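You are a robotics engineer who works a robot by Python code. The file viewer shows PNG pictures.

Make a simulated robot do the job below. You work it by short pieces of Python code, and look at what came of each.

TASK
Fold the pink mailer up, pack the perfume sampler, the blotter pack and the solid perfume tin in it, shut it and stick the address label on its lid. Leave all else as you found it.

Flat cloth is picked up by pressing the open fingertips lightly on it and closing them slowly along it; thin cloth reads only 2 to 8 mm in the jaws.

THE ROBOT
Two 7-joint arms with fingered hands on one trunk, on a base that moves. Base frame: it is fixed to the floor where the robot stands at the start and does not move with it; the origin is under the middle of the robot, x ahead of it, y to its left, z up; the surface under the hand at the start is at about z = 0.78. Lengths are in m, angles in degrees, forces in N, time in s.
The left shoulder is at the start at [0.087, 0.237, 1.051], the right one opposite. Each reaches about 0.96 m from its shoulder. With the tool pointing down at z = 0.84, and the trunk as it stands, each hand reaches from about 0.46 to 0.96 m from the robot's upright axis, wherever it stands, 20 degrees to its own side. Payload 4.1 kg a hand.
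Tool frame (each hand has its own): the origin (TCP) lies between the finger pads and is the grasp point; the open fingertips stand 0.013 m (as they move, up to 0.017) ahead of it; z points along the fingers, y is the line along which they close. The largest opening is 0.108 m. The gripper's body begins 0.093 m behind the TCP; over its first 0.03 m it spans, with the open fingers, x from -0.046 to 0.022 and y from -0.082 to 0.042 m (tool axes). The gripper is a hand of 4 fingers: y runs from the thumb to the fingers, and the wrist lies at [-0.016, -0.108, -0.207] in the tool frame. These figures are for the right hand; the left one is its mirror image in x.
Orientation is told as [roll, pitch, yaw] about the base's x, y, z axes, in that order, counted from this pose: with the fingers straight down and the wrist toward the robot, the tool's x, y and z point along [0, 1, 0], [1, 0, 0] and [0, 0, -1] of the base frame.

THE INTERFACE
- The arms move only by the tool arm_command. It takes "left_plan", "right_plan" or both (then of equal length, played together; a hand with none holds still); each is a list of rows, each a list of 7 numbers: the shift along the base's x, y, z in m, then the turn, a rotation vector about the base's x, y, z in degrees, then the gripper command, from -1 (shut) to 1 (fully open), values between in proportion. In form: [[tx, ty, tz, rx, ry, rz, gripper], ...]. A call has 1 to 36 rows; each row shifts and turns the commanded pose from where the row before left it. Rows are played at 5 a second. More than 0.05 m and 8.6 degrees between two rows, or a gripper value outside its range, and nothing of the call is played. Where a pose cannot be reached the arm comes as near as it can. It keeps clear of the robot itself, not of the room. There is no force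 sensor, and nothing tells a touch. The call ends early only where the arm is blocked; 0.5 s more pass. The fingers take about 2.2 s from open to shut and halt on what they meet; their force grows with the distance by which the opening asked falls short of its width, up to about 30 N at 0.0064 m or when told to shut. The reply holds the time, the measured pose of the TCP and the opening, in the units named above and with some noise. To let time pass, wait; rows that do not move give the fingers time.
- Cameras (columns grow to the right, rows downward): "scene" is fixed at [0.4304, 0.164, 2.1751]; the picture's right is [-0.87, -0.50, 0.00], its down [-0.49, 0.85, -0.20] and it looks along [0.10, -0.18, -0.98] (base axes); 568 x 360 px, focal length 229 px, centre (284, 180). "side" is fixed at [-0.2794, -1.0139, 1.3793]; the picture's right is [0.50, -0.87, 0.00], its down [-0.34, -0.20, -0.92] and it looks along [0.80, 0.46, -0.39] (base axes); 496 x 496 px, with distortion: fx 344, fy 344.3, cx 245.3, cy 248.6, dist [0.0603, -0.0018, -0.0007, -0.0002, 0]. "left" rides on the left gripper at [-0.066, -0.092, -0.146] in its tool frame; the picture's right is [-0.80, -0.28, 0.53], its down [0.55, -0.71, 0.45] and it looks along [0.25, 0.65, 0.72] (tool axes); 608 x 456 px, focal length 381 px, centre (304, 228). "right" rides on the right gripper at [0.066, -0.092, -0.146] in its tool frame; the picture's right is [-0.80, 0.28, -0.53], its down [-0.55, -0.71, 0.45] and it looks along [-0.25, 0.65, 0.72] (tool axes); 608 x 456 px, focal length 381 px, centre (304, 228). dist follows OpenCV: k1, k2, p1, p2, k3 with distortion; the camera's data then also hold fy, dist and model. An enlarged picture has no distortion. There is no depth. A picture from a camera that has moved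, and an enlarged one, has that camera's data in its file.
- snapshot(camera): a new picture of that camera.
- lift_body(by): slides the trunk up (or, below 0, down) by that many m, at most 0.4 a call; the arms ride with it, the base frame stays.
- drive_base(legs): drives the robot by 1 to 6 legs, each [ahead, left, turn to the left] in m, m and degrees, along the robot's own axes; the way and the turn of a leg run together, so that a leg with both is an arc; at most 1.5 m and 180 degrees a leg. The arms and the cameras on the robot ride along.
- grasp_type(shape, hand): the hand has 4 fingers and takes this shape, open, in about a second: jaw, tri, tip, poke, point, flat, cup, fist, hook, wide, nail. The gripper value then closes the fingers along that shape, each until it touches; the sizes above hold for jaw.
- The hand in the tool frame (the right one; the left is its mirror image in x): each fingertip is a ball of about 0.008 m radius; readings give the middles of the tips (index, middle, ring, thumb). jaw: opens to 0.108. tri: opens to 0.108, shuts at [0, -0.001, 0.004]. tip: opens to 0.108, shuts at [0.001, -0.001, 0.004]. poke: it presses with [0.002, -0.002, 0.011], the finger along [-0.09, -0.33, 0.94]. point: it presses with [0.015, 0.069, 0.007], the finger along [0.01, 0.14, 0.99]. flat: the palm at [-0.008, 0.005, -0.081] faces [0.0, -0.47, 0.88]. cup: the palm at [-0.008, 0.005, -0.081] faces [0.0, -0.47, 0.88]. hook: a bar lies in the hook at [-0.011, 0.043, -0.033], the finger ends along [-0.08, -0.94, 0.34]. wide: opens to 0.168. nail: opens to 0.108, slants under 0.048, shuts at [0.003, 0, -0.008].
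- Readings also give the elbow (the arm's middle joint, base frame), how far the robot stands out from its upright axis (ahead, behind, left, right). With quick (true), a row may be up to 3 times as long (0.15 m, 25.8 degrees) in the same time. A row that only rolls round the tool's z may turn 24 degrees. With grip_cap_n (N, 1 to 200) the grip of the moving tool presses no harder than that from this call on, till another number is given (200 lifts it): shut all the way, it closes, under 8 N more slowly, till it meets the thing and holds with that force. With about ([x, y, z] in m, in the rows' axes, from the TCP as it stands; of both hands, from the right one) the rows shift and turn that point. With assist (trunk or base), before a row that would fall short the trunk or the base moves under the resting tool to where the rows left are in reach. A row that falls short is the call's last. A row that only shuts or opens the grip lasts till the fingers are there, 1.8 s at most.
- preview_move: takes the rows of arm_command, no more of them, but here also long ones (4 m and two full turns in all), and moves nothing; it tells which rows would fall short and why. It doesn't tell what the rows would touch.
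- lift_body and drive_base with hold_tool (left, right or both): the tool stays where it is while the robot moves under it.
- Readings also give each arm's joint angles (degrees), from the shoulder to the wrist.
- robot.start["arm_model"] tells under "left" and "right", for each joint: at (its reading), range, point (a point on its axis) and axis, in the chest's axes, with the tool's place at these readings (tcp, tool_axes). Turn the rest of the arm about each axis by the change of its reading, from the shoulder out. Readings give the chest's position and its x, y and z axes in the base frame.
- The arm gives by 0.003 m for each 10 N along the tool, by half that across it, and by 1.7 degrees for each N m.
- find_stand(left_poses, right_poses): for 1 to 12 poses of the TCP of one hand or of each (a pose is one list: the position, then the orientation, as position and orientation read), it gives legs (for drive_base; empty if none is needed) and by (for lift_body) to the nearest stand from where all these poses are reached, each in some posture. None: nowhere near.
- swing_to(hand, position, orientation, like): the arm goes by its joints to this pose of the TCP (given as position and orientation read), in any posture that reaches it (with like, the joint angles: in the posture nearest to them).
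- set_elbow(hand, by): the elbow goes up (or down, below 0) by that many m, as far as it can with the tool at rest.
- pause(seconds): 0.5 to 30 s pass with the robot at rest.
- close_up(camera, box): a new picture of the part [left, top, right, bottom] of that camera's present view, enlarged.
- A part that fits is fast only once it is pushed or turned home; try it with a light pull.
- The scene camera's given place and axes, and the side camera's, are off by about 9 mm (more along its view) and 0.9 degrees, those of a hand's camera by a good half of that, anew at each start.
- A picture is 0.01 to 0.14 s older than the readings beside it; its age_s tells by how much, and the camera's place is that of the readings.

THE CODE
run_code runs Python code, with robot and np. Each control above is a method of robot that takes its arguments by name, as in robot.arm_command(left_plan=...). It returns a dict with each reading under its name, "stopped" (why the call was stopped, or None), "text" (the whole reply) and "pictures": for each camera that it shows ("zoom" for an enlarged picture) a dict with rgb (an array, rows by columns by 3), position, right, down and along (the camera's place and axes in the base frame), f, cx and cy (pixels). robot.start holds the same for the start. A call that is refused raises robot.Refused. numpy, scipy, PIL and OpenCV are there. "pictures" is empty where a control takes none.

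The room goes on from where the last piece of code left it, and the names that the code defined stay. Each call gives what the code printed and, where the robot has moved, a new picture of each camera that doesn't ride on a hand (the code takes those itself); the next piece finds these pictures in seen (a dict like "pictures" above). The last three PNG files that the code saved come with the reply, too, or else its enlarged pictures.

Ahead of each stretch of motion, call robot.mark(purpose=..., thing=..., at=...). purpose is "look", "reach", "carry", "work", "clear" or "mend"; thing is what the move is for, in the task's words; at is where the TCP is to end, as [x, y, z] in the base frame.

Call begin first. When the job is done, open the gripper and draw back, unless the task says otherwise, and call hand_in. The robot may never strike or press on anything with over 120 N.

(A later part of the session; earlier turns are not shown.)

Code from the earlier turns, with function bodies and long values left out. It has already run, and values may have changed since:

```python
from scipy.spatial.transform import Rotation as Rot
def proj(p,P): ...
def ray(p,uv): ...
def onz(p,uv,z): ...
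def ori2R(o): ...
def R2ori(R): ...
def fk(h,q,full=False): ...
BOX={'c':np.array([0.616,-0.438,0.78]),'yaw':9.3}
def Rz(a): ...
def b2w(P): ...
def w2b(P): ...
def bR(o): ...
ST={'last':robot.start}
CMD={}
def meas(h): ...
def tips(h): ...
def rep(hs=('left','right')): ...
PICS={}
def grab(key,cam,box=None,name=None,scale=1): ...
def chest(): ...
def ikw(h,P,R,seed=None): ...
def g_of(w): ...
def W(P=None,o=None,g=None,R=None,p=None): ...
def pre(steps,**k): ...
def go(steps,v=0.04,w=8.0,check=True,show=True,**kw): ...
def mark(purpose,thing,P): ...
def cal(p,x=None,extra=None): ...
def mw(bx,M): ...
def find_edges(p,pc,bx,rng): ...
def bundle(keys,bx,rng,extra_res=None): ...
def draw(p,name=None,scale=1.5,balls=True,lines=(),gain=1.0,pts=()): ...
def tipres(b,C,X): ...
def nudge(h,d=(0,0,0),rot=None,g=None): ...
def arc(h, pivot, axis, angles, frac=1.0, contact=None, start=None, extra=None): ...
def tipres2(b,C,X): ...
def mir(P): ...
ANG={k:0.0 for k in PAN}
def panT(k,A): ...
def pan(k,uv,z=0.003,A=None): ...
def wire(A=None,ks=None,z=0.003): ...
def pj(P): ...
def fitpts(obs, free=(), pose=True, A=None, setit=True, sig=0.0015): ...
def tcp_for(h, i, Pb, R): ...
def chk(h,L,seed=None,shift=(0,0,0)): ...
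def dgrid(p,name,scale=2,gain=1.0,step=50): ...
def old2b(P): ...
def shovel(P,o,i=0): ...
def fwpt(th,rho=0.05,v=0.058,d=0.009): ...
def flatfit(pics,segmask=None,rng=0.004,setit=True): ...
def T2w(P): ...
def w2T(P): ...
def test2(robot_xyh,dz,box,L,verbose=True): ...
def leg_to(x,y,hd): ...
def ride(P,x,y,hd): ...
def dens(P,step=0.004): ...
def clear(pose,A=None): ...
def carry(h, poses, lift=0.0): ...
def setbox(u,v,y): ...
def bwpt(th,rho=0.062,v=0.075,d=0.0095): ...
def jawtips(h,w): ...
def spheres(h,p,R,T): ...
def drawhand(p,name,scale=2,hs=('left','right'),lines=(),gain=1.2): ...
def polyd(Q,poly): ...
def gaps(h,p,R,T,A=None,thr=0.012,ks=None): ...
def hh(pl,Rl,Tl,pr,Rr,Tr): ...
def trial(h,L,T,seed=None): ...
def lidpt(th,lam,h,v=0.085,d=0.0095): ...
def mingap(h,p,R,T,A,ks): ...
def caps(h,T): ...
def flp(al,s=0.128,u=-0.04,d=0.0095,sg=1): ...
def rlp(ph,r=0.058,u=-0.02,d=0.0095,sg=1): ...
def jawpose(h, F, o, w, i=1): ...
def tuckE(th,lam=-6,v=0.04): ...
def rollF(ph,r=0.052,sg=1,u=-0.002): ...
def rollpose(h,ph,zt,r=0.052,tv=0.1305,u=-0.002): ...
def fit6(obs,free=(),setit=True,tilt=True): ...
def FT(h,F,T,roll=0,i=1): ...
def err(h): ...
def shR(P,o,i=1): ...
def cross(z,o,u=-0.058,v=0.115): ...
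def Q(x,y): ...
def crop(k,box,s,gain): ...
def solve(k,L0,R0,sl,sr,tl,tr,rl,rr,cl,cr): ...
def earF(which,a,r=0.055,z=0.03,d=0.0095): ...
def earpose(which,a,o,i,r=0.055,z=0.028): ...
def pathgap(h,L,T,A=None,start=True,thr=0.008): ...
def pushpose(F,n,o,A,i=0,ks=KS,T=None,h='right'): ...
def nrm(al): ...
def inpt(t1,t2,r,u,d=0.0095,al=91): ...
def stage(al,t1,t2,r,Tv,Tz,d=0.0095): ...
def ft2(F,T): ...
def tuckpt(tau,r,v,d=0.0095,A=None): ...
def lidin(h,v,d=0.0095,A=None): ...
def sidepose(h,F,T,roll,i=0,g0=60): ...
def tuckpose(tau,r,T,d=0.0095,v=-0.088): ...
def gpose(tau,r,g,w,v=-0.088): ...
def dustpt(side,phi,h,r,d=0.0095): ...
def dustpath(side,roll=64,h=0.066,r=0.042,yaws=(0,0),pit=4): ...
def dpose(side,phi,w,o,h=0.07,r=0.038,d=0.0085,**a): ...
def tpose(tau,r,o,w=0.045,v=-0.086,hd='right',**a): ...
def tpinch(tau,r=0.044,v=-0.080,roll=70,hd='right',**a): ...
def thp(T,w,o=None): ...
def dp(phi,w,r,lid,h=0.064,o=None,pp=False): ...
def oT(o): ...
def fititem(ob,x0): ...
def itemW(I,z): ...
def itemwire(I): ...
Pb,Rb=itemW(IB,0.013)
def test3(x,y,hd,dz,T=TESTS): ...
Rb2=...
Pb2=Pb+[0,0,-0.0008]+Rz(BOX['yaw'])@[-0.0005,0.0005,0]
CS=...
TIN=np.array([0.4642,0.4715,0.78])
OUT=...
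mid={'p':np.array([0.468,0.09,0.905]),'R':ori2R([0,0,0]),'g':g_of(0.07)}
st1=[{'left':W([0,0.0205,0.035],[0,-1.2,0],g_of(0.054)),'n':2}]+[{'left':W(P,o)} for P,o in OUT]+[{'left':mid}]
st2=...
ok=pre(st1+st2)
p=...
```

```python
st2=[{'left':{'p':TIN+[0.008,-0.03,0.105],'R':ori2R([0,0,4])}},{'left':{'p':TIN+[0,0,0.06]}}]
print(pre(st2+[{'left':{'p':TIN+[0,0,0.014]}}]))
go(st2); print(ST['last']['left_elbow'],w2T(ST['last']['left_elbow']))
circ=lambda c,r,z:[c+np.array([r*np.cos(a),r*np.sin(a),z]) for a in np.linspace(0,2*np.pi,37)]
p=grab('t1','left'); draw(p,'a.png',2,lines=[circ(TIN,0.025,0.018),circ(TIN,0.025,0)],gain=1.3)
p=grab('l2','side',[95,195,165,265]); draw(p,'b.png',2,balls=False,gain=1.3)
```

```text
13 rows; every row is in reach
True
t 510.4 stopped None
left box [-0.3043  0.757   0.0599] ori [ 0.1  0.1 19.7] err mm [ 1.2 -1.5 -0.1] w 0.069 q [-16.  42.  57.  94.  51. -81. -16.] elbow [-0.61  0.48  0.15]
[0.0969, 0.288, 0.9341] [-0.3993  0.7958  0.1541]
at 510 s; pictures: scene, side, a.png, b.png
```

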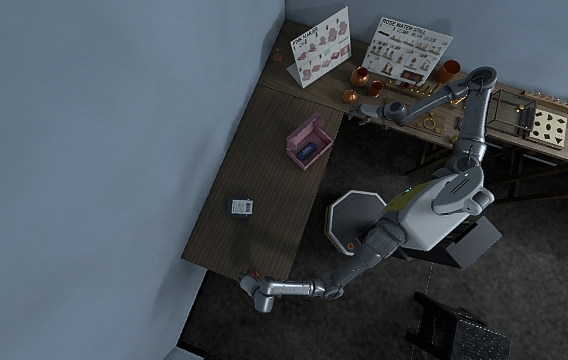

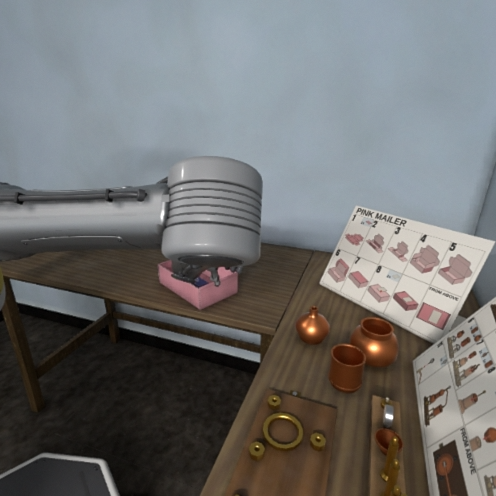

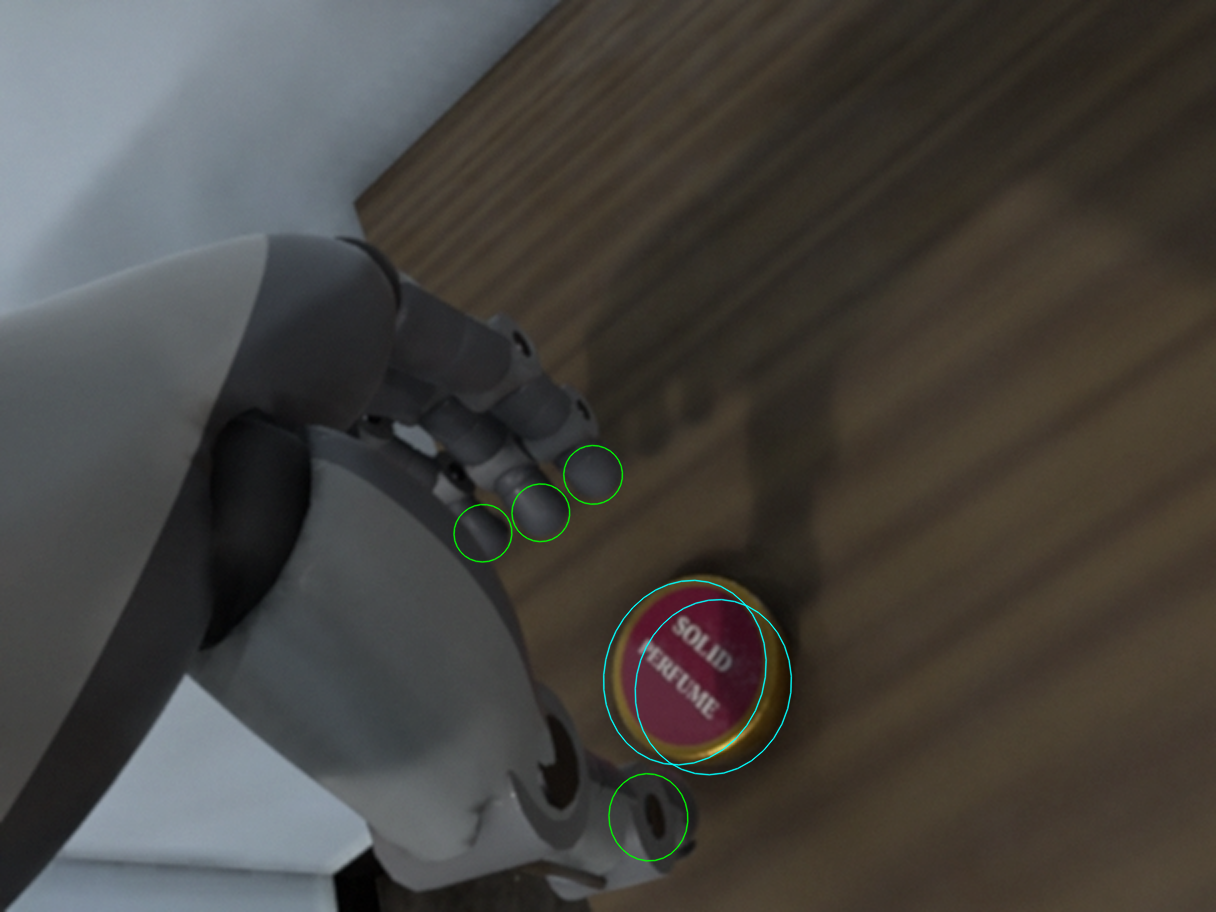

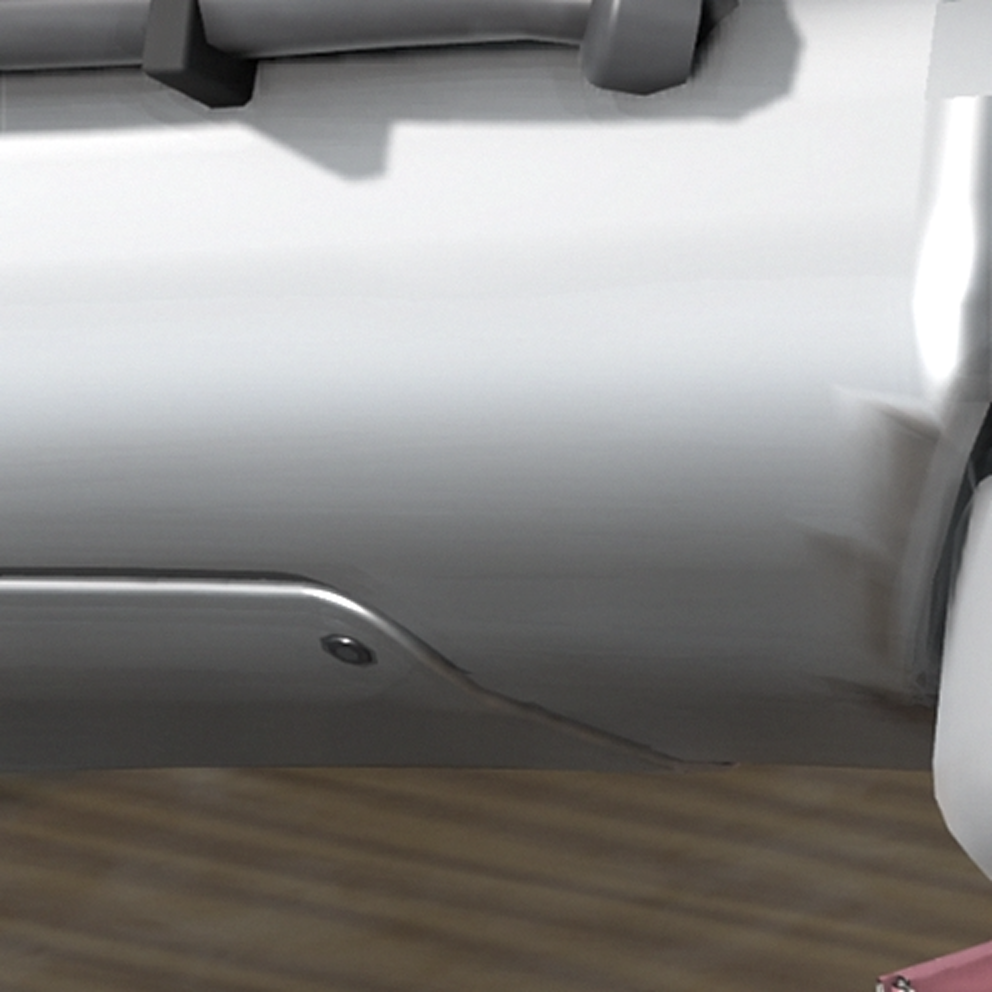

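```python
pa=cal(PICS['t1']); pb=cal(PICS['s2'])
for z in (0.012,0.015,0.018): print(z,onz(pa,np.array([694,667])/2,0.78+z),onz(pb,np.array([541,381])/2,0.78+z))
c=0.7*onz(pa,np.array([694,667])/2,0.796)+0.3*onz(pb,np.array([541,381])/2,0.796); c[2]=0.78
Rt=ori2R([0,-0.7,4]); Pt=c+[0,0,0.0138]-Rt@[0.0015,0,0]-(meas('left')[0]-CMD['left']['p'])*[0.7,0.7,0]
go([{'left':{'p':Pt+[0,0,0.02],'R':Rt}},{'left':{'p':Pt,'g':g_of(0.064)},'v':0.01},{'left':{'g':g_of(0.052)},'n':1},{'left':{'g':g_of(0.036)},'n':3}],grip_cap_n=11)
print(np.round(tips('left')-c,4)); zg=w2b(meas('left')[0])[2]
mark('carry','solid perfume tin',[0.008,-0.073,0.017])
go([{'left':{'p':Pt+[0,0,0.012]},'n':1},{'left':{'p':Pt+[0.012,-0.03,0.06]}}])
p=grab('a2','left'); draw(p,'a.png',1.5,gain=1.4)
```

```text
0.012 [0.4652 0.4698 0.792 ] [0.4642 0.4726 0.792 ]
0.015 [0.4639 0.4687 0.795 ] [0.4641 0.472  0.795 ]
0.018 [0.4626 0.4676 0.798 ] [0.4641 0.4713 0.798 ]
t 513.8 stopped None
left box [-0.3052  0.7531  0.0123] ori [ 0.1 -0.8 19.7] err mm [ 0.5 -2.9 -1.5] w 0.0438 q [-16.  38.  56.  92.  49. -76. -20.] elbow [-0.61  0.46  0.13]
[[ 0.029  -0.0107  0.0088]
 [ 0.0308  0.0096  0.0085]
 [ 0.0229  0.0253  0.0128]
 [-0.0296 -0.0028  0.0095]]
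t 514.9 stopped None
left box [-0.2876  0.7281  0.0739] ori [ 0.2 -0.8 19.8] err mm [-1.6 -2.3  0.1] w 0.0438 q [-16.  40.  56. 101.  49. -83. -12.] elbow [-0.61  0.46  0.14]
at 515 s; pictures: scene, side, a.png
```

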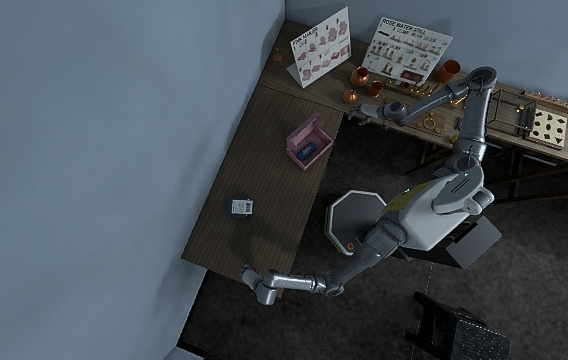

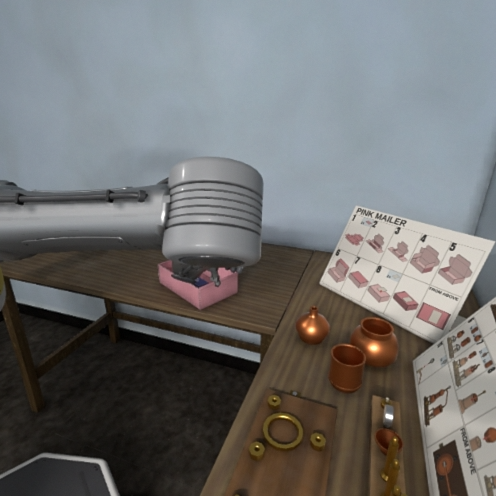

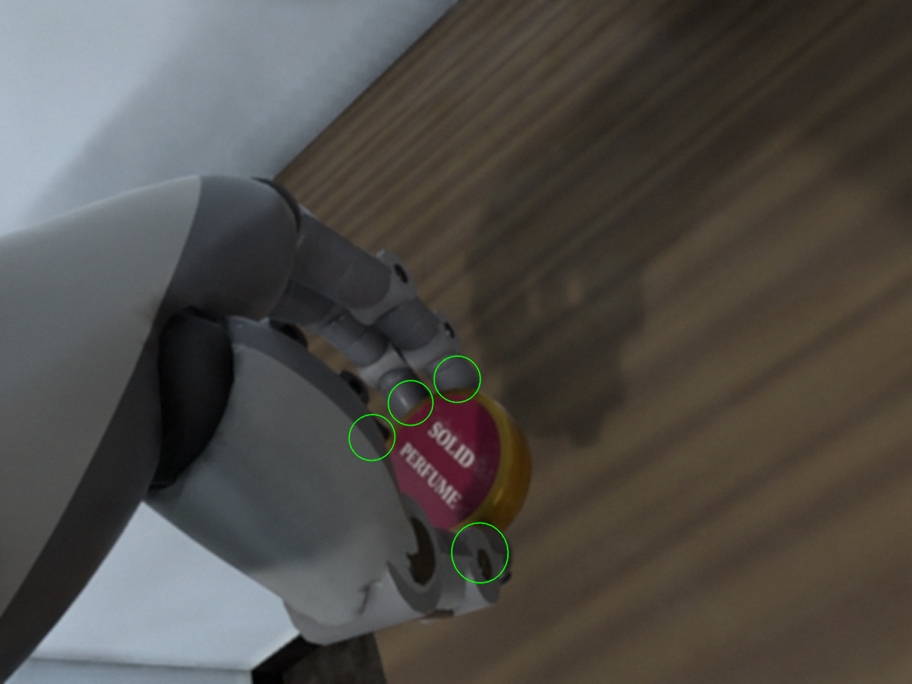

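```python
Tl=np.array(ST['last']['left_fingertips'])
CS=[([-0.085,0.13,0.118],[0,-0.7,-10]),([-0.055,-0.01,0.114],[0,-0.7,-5]),([-0.018,-0.066,0.103],[0,-0.7,-3]),([0.004,-0.070,0.07],[0,-0.7,-3]),([0.007,-0.071,0.035],[0,-0.7,-3]),([0.007,-0.071,0.0155],[0,-0.7,-3])]
print(pathgap('left',CS,Tl,start=False,thr=0.02),[hh(b2w(P),bR(o),Tl,*meas('right'),ST['last']['right_fingertips']) for P,o in CS[1:4]])
print(gaps('left',b2w(CS[-1][0]),bR(CS[-1][1]),jawtips('left',0.06),thr=0.02))
sA=[{'left':{'p':np.array([0.50,0.29,0.905]),'R':ori2R([0,-0.7,2])}}]
sB=[{'left':{'p':np.array([0.535,0.08,0.912]),'R':ori2R([0,-0.7,-22])}}]+[{'left':W(P,o)} for P,o in CS[:-1]]
if pre(sA+sB):
    go(sA); p=grab('l1','left'); draw(p,'a.png',2,gain=1.3)
    u_=proj(cal(p),np.array([0.69,0.175,0.84])); print(u_)
    p=grab('l2','left',[int(u_[0]-90),int(u_[1]-70),int(u_[0]+90),int(u_[1]+65)]); draw(p,'b.png',2,balls=False,gain=1.5)
```

```text
{'dustR': (15.0, 'f0', 3, 0.67), 'lid': (11.0, 'f1', 3, 0.67), 'back': (9.0, 'f1', 4, 0.33), 'spineR': (16.0, 'f0', 3, 1.0), 'inR': (16.0, 'f0', 3, 1.0), 'TABLE': (4.0, 'f1', 4, 1.0), 'floor': (1.0, 'f1', 4, 1.0)} ['cam-cam 153', 'cam-f0 95', 'cam-f0 82']
{'floor': 'f0 1', 'back': 'f1 6', 'lid': 'f1 16', 'spineR': 'f0 16', 'inR': 'f0 16', 'dustR': 'f0 17', 'TABLE': 'f0 4'}
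25 rows; every row is in reach
t 516.2 stopped None
left box [-0.2223  0.5905  0.1267] ori [ 0.5 -0.7 17.8] err mm [-0.9 -3.3  1.7] w 0.0438 q [-10.  36.  45. 123.  41. -95.   7.] elbow [-0.57  0.45  0.12]
[394.5822  71.5586]
at 516 s; pictures: scene, side, a.png, b.png
```

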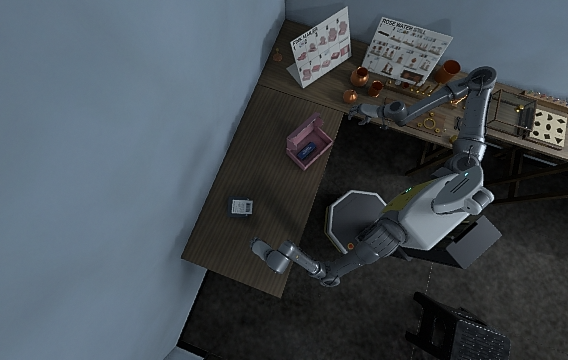

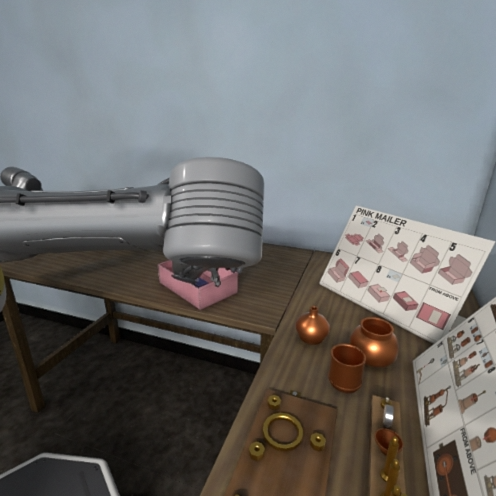

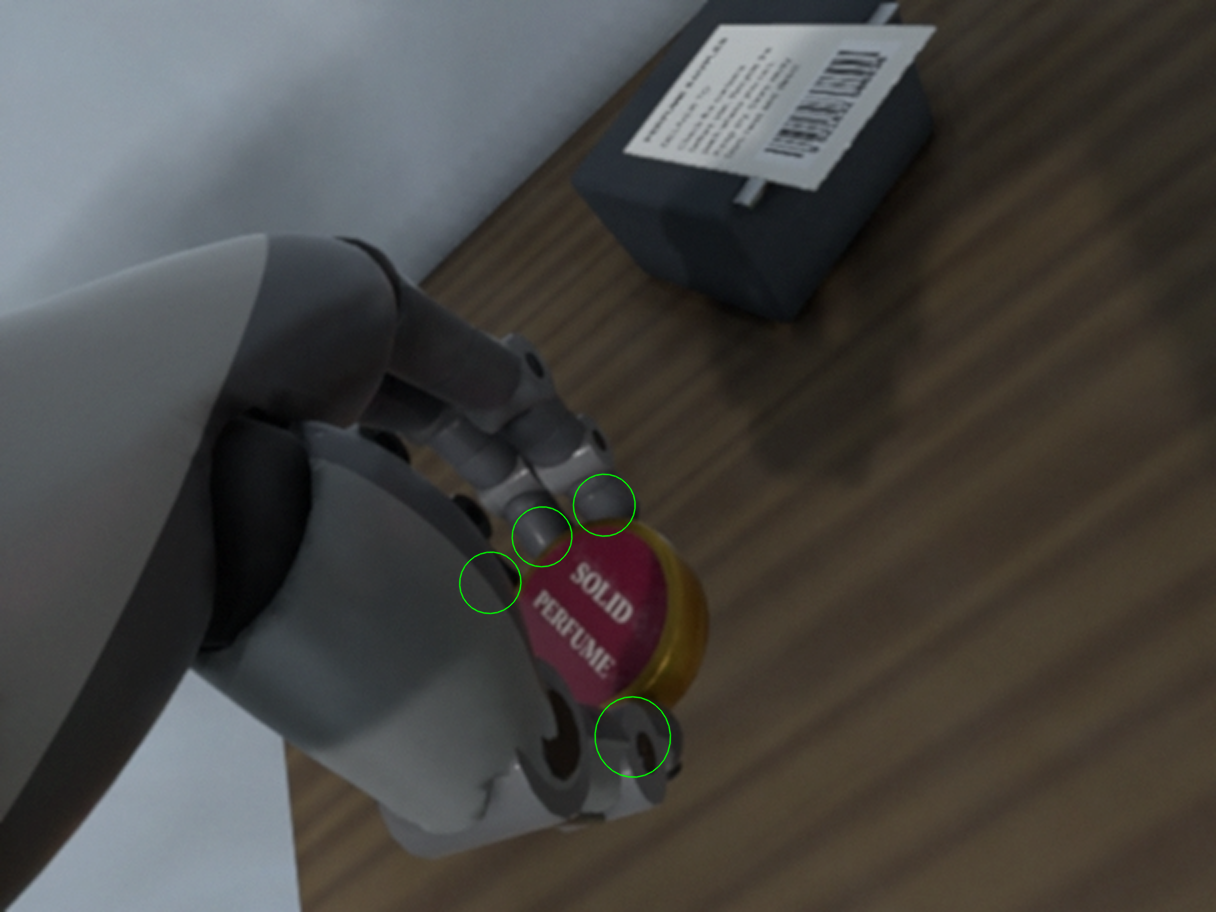

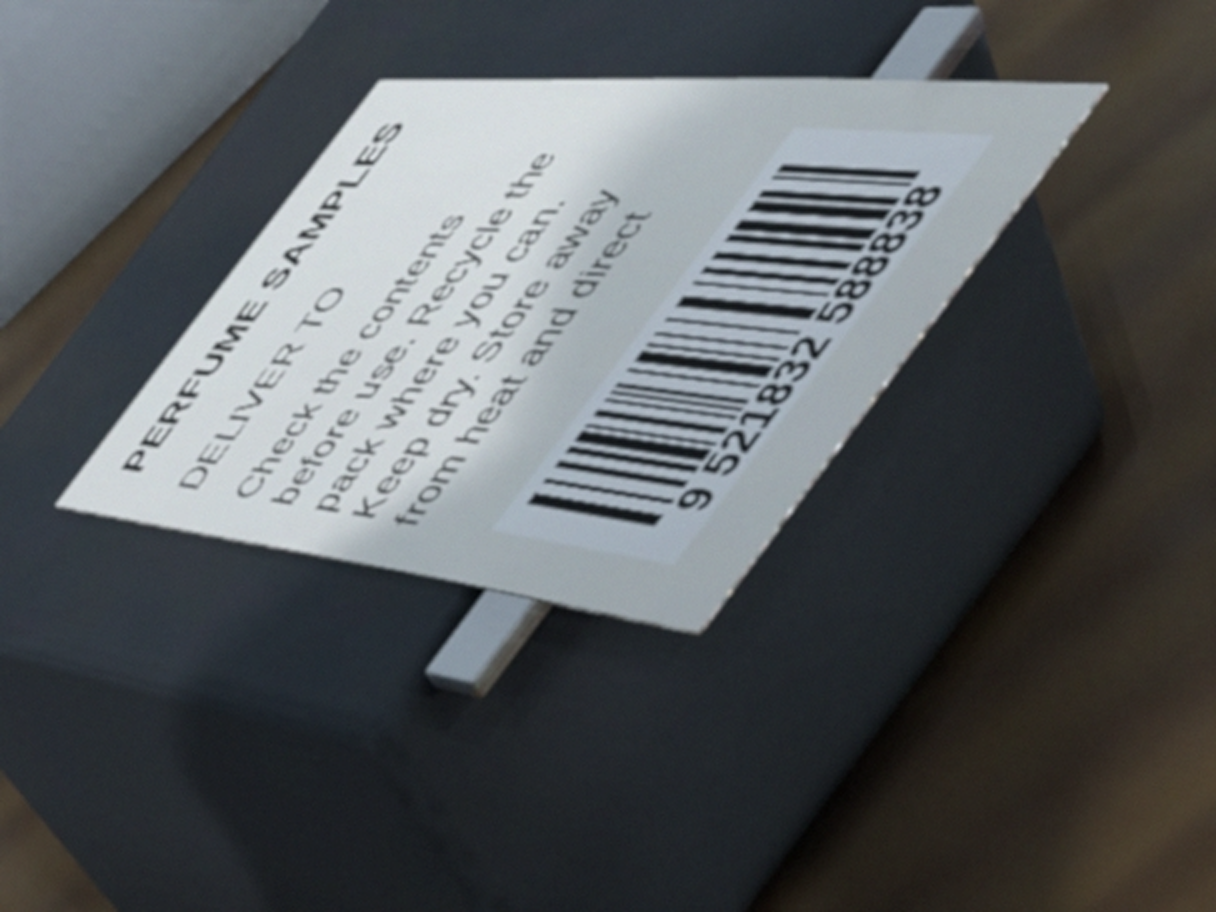

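```python
def tri2(ob):
    A_=np.zeros((3,3)); b=np.zeros(3); L=[]
    for k,px,sc in ob:
        pc=cal(PICS[k]); d=ray(pc,np.array(px)/sc); d=d/np.linalg.norm(d); M=np.eye(3)-np.outer(d,d); A_+=M; b+=M@pc['position']; L.append((M,pc['position']))
    X=np.linalg.solve(A_,b); return X,max(np.linalg.norm(M@(X-p)) for M,p in L)
LAB={}
for nm,a,b in [('farR',(391,530),(380,80)),('nearR',(721,546),(1108,85)),('nearL',(705,769),(701,633)),('farL',(370,752),(55,504)),('barR',(656,508),(978,9)),('barL',(633,800),(478,685)),('topL',(603,826),(380,742))]:
    X,e=tri2([('s1',a,2.5),('l2',b,2)]); LAB[nm]=X; print(nm,np.round(X,4),'%.1f'%(e*1000))
go(sB+[{'left':W(*CS[-1]),'v':0.008}])
p=grab('a2','left'); draw(p,'a.png',1.5,lines=wire(ks=['floor','front']),gain=1.6)
p=grab('a3','right',[0,0,280,320]); draw(p,'c.png',1.6,gain=1.4)
```

```text
farR [0.7753 0.1681 0.8553] 2.0
nearR [0.6733 0.116  0.8554] 1.8
nearL [0.6383 0.1835 0.8552] 1.8
farL [0.7408 0.2358 0.8551] 1.9
barR [0.7    0.1165 0.8552] 1.3
barL [0.6544 0.2047 0.8544] 1.7
topL [0.659  0.2172 0.8524] 1.9
t 522.2 stopped None
left box [ 0.0066 -0.0747  0.0172] ori [ 0.1 -0.8 -3.3] err mm [-0.4 -3.7  1.7] w 0.0438 q [ 36.  13. -45.  95.   3. -88.  58.] elbow [-0.3   0.2   0.12]
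at 522 s; pictures: scene, side, a.png, c.png
```

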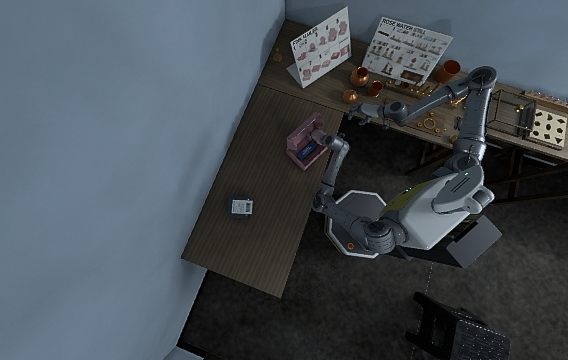

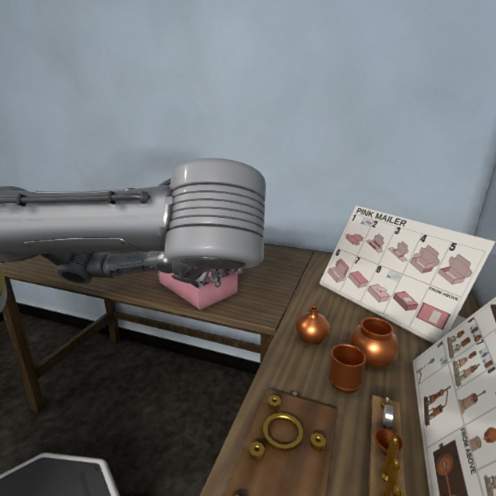

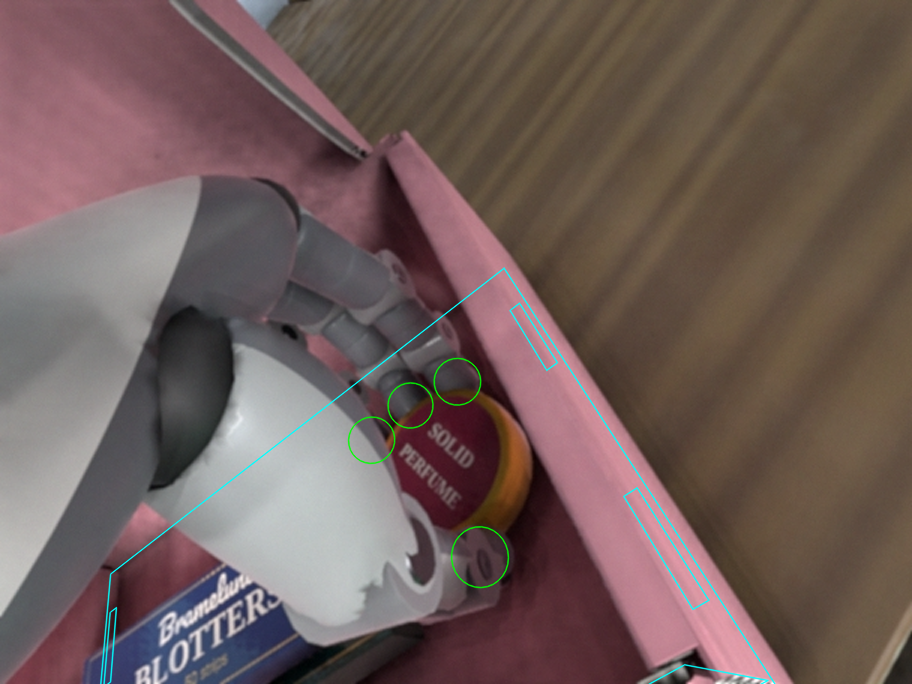

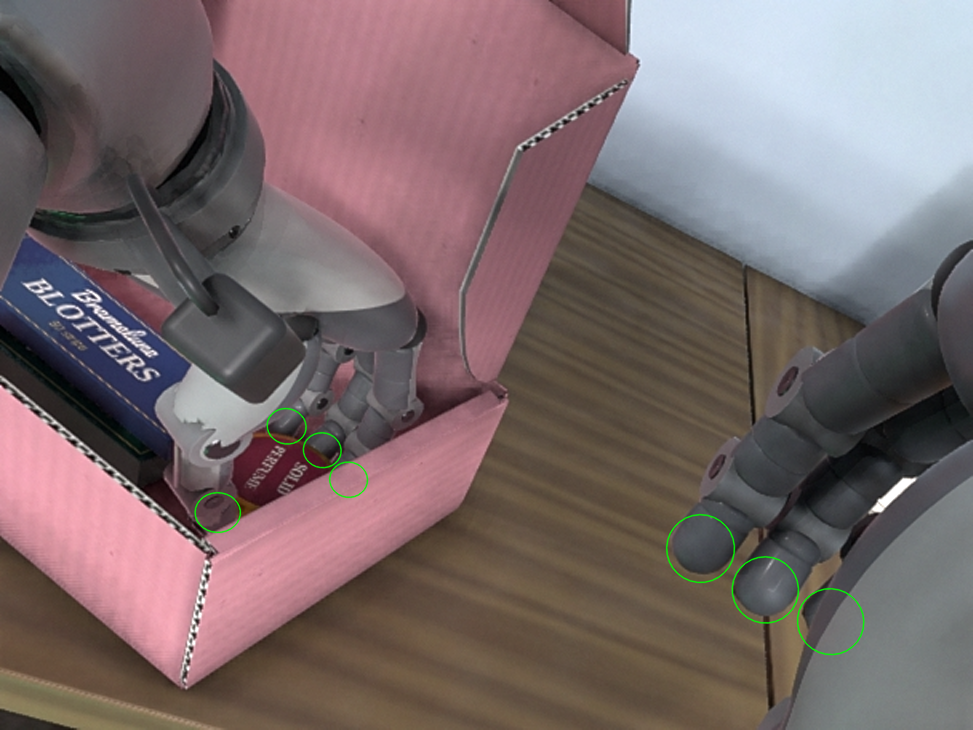

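```python
oC=[0,-50,-90]; wC=0.008
Pc=jawpose('left',[-0.028,0.1175,0.076+0.008],oC,wC,1); print('crest',Pc,np.round(Pc+jawtips('left',wC)@ori2R(oC).T,4))
oR=[0,-15,0]; wR=0.065
def cl(Lam,tau,r,back=91.3,o=None,w=None,v=0.0,d=0.0095):
    o=o or oR; w=w or wR; A={**ANG,'back':back,'lid':Lam+90-back,'tuck':tau}; F=tuckpt(tau,r,v,d,A); return jawpose('right',F,o,w,3),o,w,A
CL=[cl(-1.7,43,0.054,back=86.5),cl(10,52,0.052),cl(25,62,0.049),cl(38,75,0.046),cl(46,92,0.043),cl(52,107,0.041),cl(60,108,0.04),cl(66,107,0.039),cl(70,104,0.037)]
q=ST['last']['right_joint angles']
for P,o,w,A in CL:
    q,ep,er,mg=ikw('right',b2w(P),bR(o),q); tip=pan('tuck',(0.3648,0),0.0,A)[0]
    print(round(A['back']+A['lid']-90),A['tuck'],np.round(P,3),'tip',np.round(tip[[0,2]],3),np.round(q).astype(int),int(mg),gaps('right',b2w(P),bR(o),jawtips('right',w),A,ks=['lid','tuck','front']),gaps('left',b2w(Pc),bR(oC),jawtips('left',wC),A,ks=['lid','tuck','dustL']),hh(b2w(Pc),bR(oC),jawtips('left',wC),b2w(P),bR(o),jawtips('right',w)))
print(gaps('left',b2w(Pc),bR(oC),jawtips('left',wC)))
LO=[([0.002,-0.069,0.07],[0,-1,-3],0.058),([-0.016,-0.06,0.105],[0,-2,-4],0.056),([-0.055,0.0,0.122],[0,-12,-22],0.04),([-0.065,0.10,0.128],[0,-32,-58],0.02),(Pc+[0,0.012,0.028],oC,wC)]
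print(pathgap('left',LO,jawtips('left',0.05),thr=0.02))
q=ST['last']['left_joint angles']; c_,Rc=chest()
for P,o,w in LO:
    q,ep,er,mg=ikw('left',b2w(P),bR(o),q); print(np.round(q).astype(int),int(mg),np.round(w2b(Rc@fk('left',q,True)[2][3]+c_),2))
pre([{'left':W(P,o,g_of(w))} for P,o,w in LO]+[{'left':W(Pc,oC)}])
```

```text
crest [-0.038   0.1283  0.0774] [[-0.047   0.1175  0.0839]
 [-0.028   0.1175  0.084 ]
 [-0.01    0.1206  0.0866]
 [-0.0384  0.1343  0.0657]]
-2 43 [0.095 0.004 0.282] tip [0.044 0.272] [ 92  23 -82  89  41 -74  89] 40 {'tuck': 'th 0'} {} f2-th 187
10 52 [0.046 0.004 0.266] tip [-0.008  0.252] [ 90  26 -83 100  38 -80  96] 35 {'tuck': 'th 0'} {} f1-th 163
25 62 [0.002 0.004 0.233] tip [-0.053  0.213] [ 88  26 -86 108  34 -84 102] 30 {'tuck': 'th -0'} {} f1-th 138
38 75 [-0.025  0.004  0.194] tip [-0.078  0.167] [ 83  25 -88 111  29 -87 105] 27 {'tuck': 'th -0'} {} f1-th 122
46 92 [-0.03   0.004  0.164] tip [-0.077  0.13 ] [ 77  23 -86 110  23 -89 102] 26 {'tuck': 'th 0'} {'dustL': 'f1 10'} f1-f0 108
52 107 [-0.028  0.004  0.143] tip [-0.067  0.105] [ 72  22 -84 108  19 -89  99] 25 {'lid': 'f0 12', 'tuck': 'th -0'} {'lid': 'f2 10', 'dustL': 'f1 7'} f1-f0 103
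60 108 [-0.034  0.004  0.124] tip [-0.069  0.085] [ 67  20 -82 107  15 -90  96] 25 {'lid': 'f0 5', 'tuck': 'th -0'} {'lid': 'f1 3', 'dustL': 'f1 3'} f1-f0 99
66 107 [-0.037  0.004  0.109] tip [-0.071  0.07 ] [ 63  19 -80 106  11 -90  92] 24 {'lid': 'f0 -0', 'tuck': 'th 0'} {'lid': 'f1 3', 'dustL': 'f1 3'} f2-f0 96
70 104 [-0.04   0.004  0.101] tip [-0.074  0.06 ] [ 59  17 -78 105   8 -91  89] 24 {'lid': 'f0 -3', 'tuck': 'th -0', 'front': 'th 9'} {'lid': 'f1 2', 'dustL': 'f1 2'} f2-f0 94
{'feL': 'f0 5', 'sideL': 'f0 0', 'spineL': 'f0 -0', 'inL': 'f0 1'}
{'floor': (10.0, 'f0', 0, 0.17), 'back': (9.0, 'f1', 0, 0.17), 'lid': (12.0, 'f1', 0, 0.33), 'spineR': (16.0, 'f0', 0, 0.17), 'inR': (16.0, 'f0', 0, 0.17), 'dustR': (16.0, 'f0', 0, 0.17), 'TABLE': (13.0, 'f0', 0, 0.17), 'sideL': (20.0, 'th', 4, 0.33), 'spineL': (20.0, 'th', 4, 0.33)}
[ 52  29 -64 104  22 -89  80] 26 [-0.22  0.27  0.22]
[ 67  39 -81 113  32 -84  96] 30 [-0.18  0.3   0.33]
[ 51  52 -73 128  15 -73  79] 15 [-0.25  0.4   0.29]
[ 30  74 -60 117  -5   0  69] 27 [-0.37  0.53  0.32]
[ 36  61 -63  74  -4  65  59] 49 [-0.32  0.47  0.27]
19 rows; every row is in reach
at 522 s; pictures: scene, side
```

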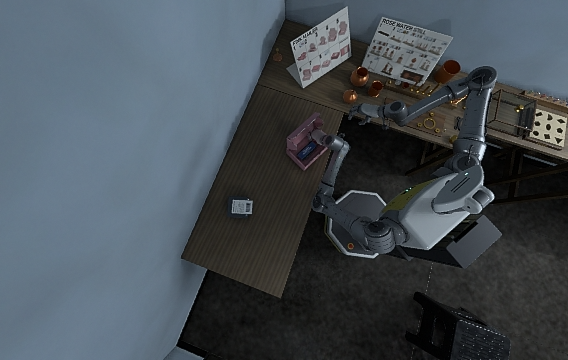

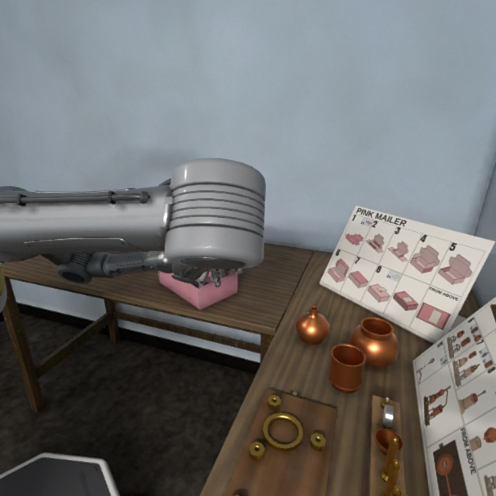

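```python
for pit,w in [(-45,0.035),(-50,0.035),(-50,0.05),(-55,0.02)]:
    o=[0,pit,-90]; P=jawpose('left',[-0.034,0.118,0.084],o,w,1)
    print(pit,w,np.round(P,3),'wrist z %.3f'%(P+ori2R(o)@[0.016,-0.108,-0.207])[2],[gaps('left',b2w(P),bR(o),jawtips('left',w),CL[i][3],ks=['lid','tuck','dustL'],thr=0.02) for i in (6,8)])
```

```text
-45 0.035 [-0.044  0.139  0.069] wrist z 0.139 [{'lid': 'f1 7', 'tuck': 'f0 11', 'dustL': 'f1 6'}, {'lid': 'f1 4', 'tuck': 'f0 11', 'dustL': 'f1 4'}]
-50 0.035 [-0.044  0.137  0.067] wrist z 0.117 [{'lid': 'f1 11', 'tuck': 'f0 12', 'dustL': 'f1 9'}, {'lid': 'f1 6', 'tuck': 'f0 11', 'dustL': 'f1 4'}]
-50 0.05 [-0.044  0.142  0.061] wrist z 0.112 [{'lid': 'f1 14', 'tuck': 'f0 13', 'dustL': 'f1 9'}, {'lid': 'f1 8', 'tuck': 'f0 11', 'dustL': 'f1 4'}]
-55 0.02 [-0.044  0.132  0.072] wrist z 0.102 [{'lid': 'f1 11', 'tuck': 'f0 12', 'dustL': 'f1 9'}, {'lid': 'f1 6', 'tuck': 'f0 11', 'dustL': 'f1 4'}]
at 522 s; pictures: none, as the robot has not moved
```

```python
oC=[0,-48,-90]; wC=0.035; Pc=jawpose('left',[-0.034,0.118,0.084],oC,wC,1)
go([{'left':nudge('left',(0,0.0012,-0.0017)),'n':1}],show=False)
mark('clear','solid perfume tin',LO[1][0])
go([{'left':{'g':g_of(0.06)},'n':3}]+[{'left':W(P,o,g_of(w))} for P,o,w in LO[:2]],show=False)
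RA=[([-0.07,-0.24,0.225],[6,-13,12]),([-0.02,-0.185,0.30],[4,-14,8]),([0.075,-0.06,0.318],[0,-15,2]),(CL[0][0]+[0.012,0,0.016],oR)]
print(pathgap('right',RA,jawtips('right',0.06),thr=0.02))
LL2=[([-0.055,0.005,0.122],[0,-12,-22],0.045),([-0.068,0.10,0.128],[0,-30,-55],0.035),(Pc+[-0.008,0.012,0.04],[0,-44,-82],wC),(Pc+[0,0.002,0.014],oC,wC)]
print(pathgap('left',LL2,jawtips('left',0.04),thr=0.02),[hh(b2w(a[0]),bR(a[1]),jawtips('left',a[2]),b2w(b[0]),bR(b[1]),jawtips('right',0.06)) for a,b in zip(LL2,RA)])
mark('reach','lid of the pink mailer',RA[-1][0])
go([{'left':W(a[0],a[1],g_of(a[2])),'right':W(b[0],b[1],g_of(wR))} for a,b in zip(LL2,RA)],grip_cap_n=200)
p=grab('a6','scene',[272,105,348,181]); draw(p,'b.png',2.5,lines=wire(ks=['front','sideL','sideR','tuck','dustL','dustR']),gain=1.6)
p=grab('a2','left'); draw(p,'a.png',2,lines=wire(ks=['sideL','spineL','dustL','lid','front']),gain=1.3)
p=grab('a8','side',[115,180,265,330]); draw(p,'c.png',2,lines=wire(ks=['lid','tuck','dustL','dustR','front','sideR']),gain=1.2)
```

```text
{'tuck': (18.0, 'th', 3, 0.5)}
{'sideL': (15.0, 'f0', 3, 1.0), 'spineL': (15.0, 'f0', 3, 1.0), 'inL': (15.0, 'f0', 3, 1.0)} ['cam-cam 191', 'f1-f0 272', 'f1-th 242', 'f2-th 200']
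t 529.8 stopped None
left box [-0.0448  0.1375  0.0818] ori [  0.1 -48.2 -90. ] err mm [-0.8 -2.6  0.1] w 0.0328 q [ 22.  48. -14.  85. 133. -72. -81.] elbow [-0.36  0.44  0.18]
right box [0.1026 0.0036 0.2984] ori [ -0.2 -15.1   0.4] err mm [-4.5 -0.2  0.4] w 0.0647 q [ 109.   26. -103.   91.   52.  -60.  102.] elbow [-0.22 -0.3   0.56]
at 530 s; pictures: scene, side, b.png, a.png, c.png
```

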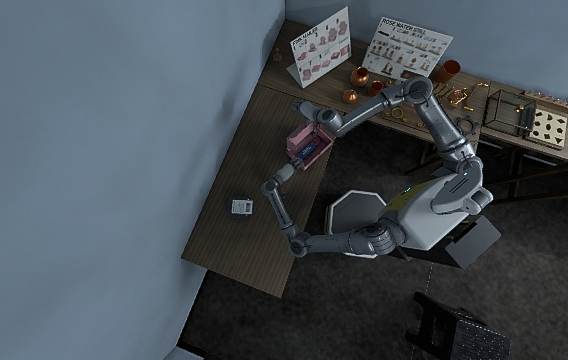

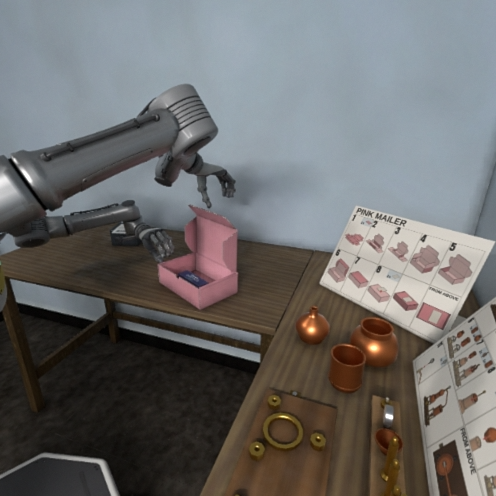

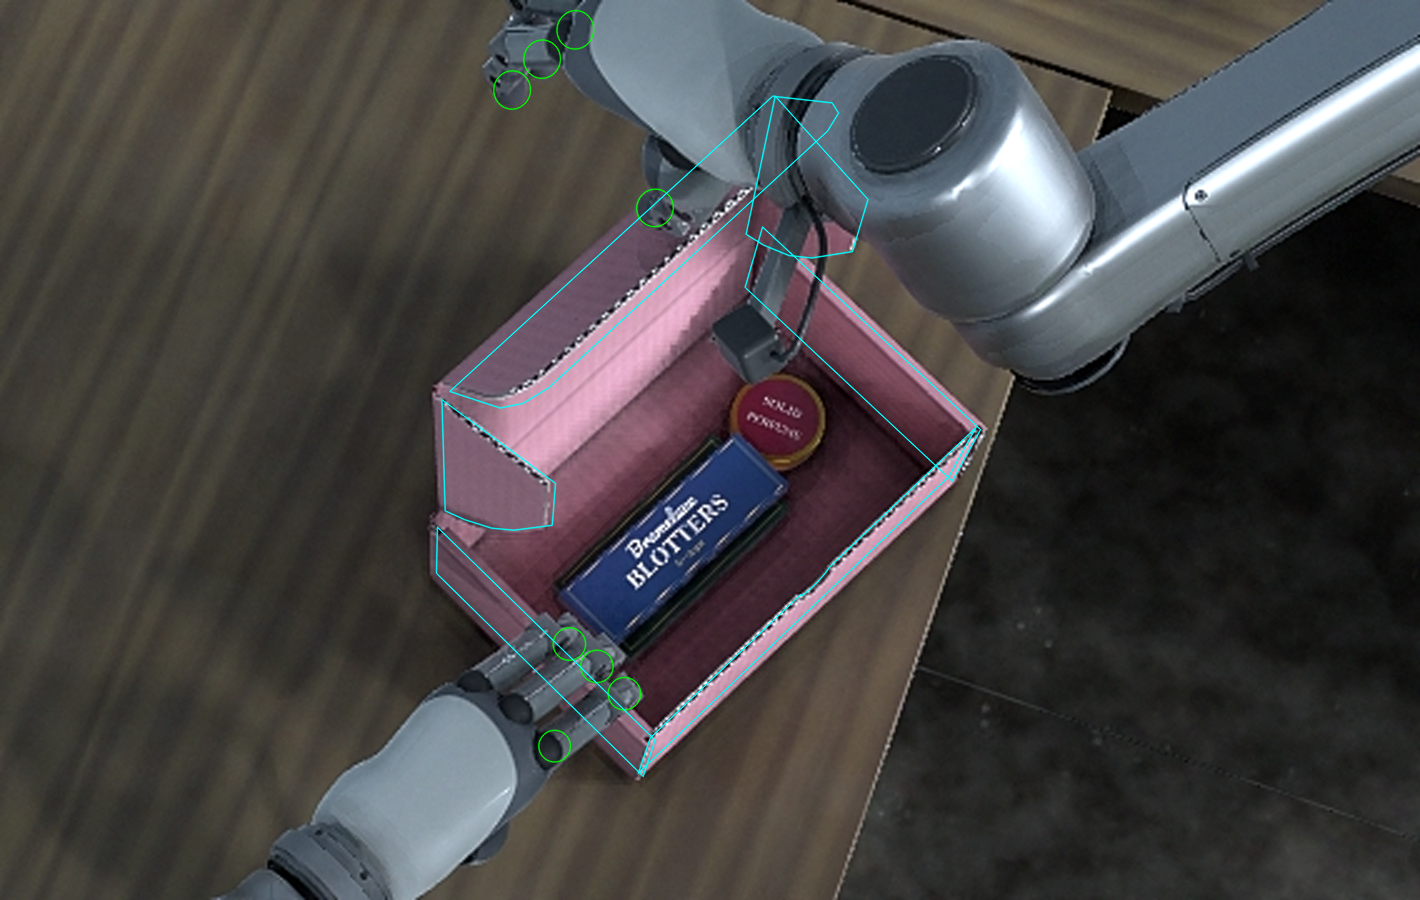

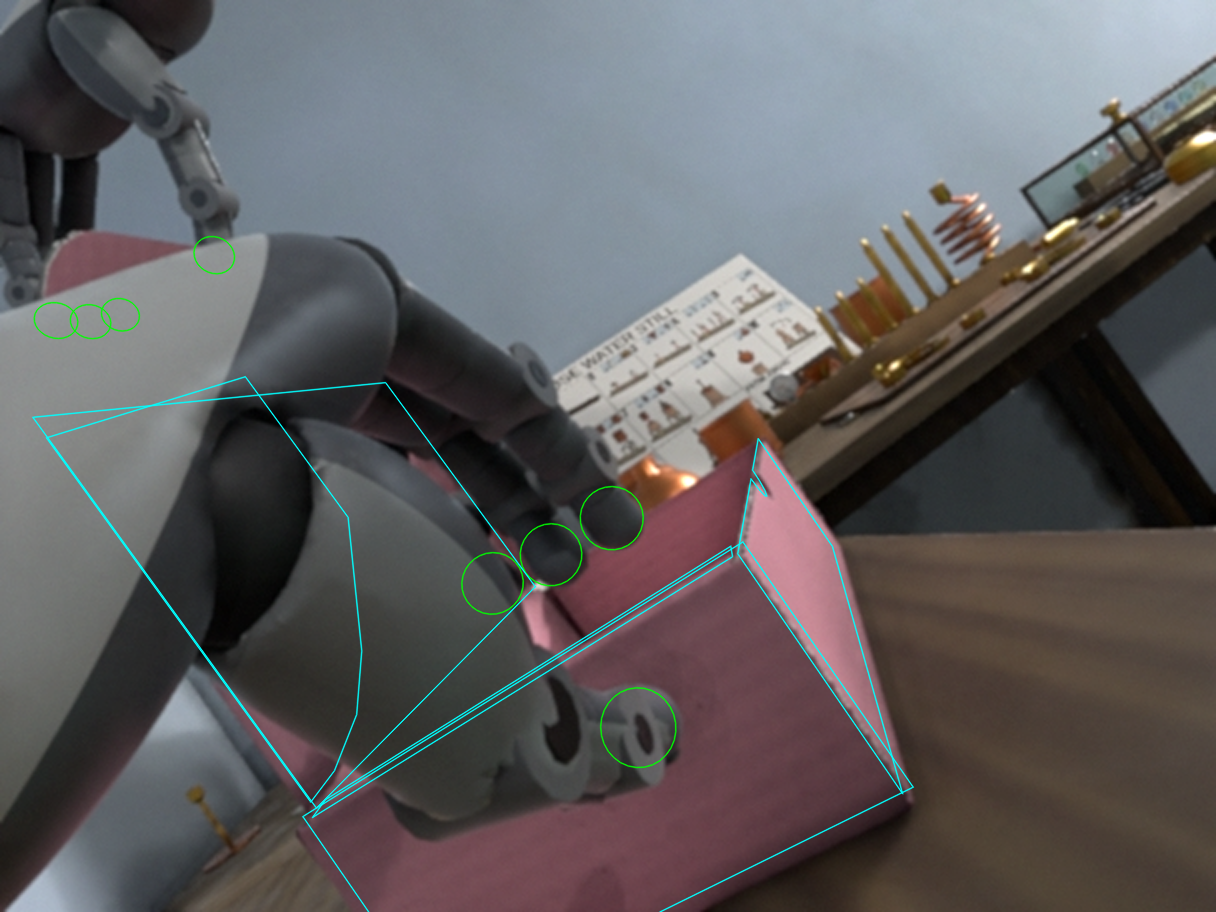

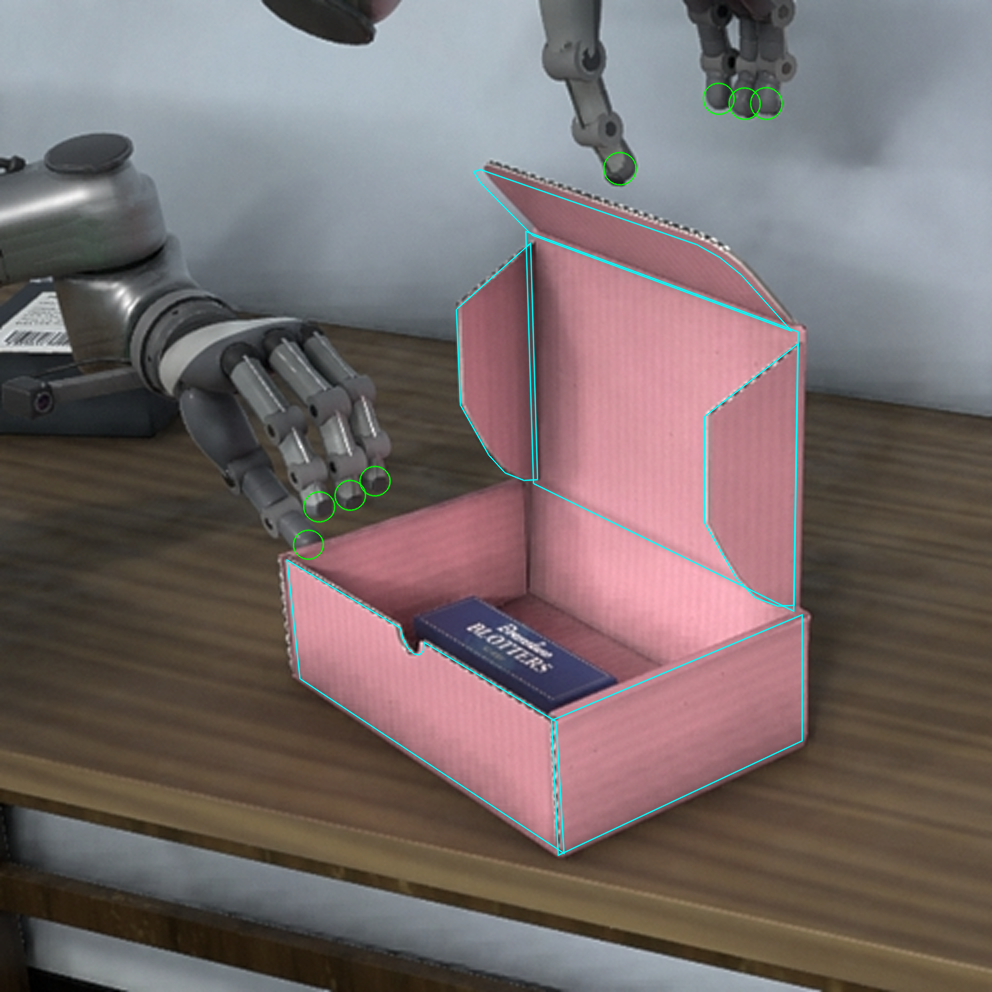

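```python
obs=[('a8','sideL',(-0.0785,0.1935),0.0,(280,556),2),
('a8','front',(-0.1488,-0.119),0.0015,(553,717),2),
('a8','front',(-0.1488,0.0105),0.0015,(399,626),2),
('a8','front',(-0.1488,-0.0105),0.0015,(424,642),2),
('a8','sideR',(0.0785,-0.1935),0.0,(809,614),2),
('a8','sideR',(0.0785,-0.12),0.0,(807,744),2),
('a8','lid',(0.2993,-0.1112),0.0015,(803,328),2),
('a8','dustR',(0.2705,-0.1732),0.0015,(707,414),2),
('a8','dustR',(0.216,-0.1732),0.0015,(707,523),2),
('a8','dustL',(0.2705,0.1732),0.0015,(458,306),2),
('a8','dustL',(0.216,0.1732),0.0015,(461,403),2),
('a8','tuck',(0.3648,0.088),0.0015,(491,163),2),
('a6','front',(-0.1488,0.119),0.0015,(648,738),2.5),
('a6','front',(-0.1488,-0.119),0.0015,(978,429),2.5),
('a6','lid',(0.2993,0.1112),0.0,(436,388),2.5),
('a6','dustL',(0.2705,0.1732),0.0015,(550,480),2.5),
('a6','sideL',(0.0785,0.1935),0.0,(430,521),2.5),
('a2','sideL',(-0.0785,0.12),0.0,(912,803),2),
('a2','sideL',(0.0785,0.1935),0.0,(297,830),2),
('a2','front',(-0.1488,-0.119),0.0015,(762,440),2),
]
x=fit6(obs,('back','lid','dustR','dustL','front','tuck'),setit=True,tilt=False); rep()
print(np.round(w2b(tips('left')),4),np.round(w2b(tips('right')),4))
```

```text
shift mm [1.4 0.  0. ] yaw -0.54 roll -0.00 pitch -0.00 {'back': 87.9, 'lid': -0.4, 'dustR': 87.4, 'dustL': 104.0, 'front': 89.8, 'tuck': 41.5} rms 1.0 max 2.9 at 16
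t 529.8 stopped None
left box [-0.0476  0.137   0.0818] ori [  0.1 -48.2 -89.5] err mm [-0.8 -2.6  0.1] w 0.0328 q [ 22.  48. -14.  85. 133. -72. -81.] elbow [-0.37  0.44  0.18]
right box [0.1012 0.0046 0.2984] ori [ -0.2 -15.1   0.9] err mm [-4.5 -0.2  0.4] w 0.0647 q [ 109.   26. -103.   91.   52.  -60.  102.] elbow [-0.22 -0.3   0.56]
[[-0.0564  0.1171  0.0973]
 [-0.0372  0.1174  0.0982]
 [-0.02    0.1198  0.1007]
 [-0.0459  0.1523  0.0596]] [[ 0.1398  0.0145  0.3044]
 [ 0.141  -0.0048  0.3052]
 [ 0.1397 -0.0234  0.309 ]
 [ 0.0633  0.0004  0.2844]]
at 530 s; pictures: none, as the robot has not moved
```

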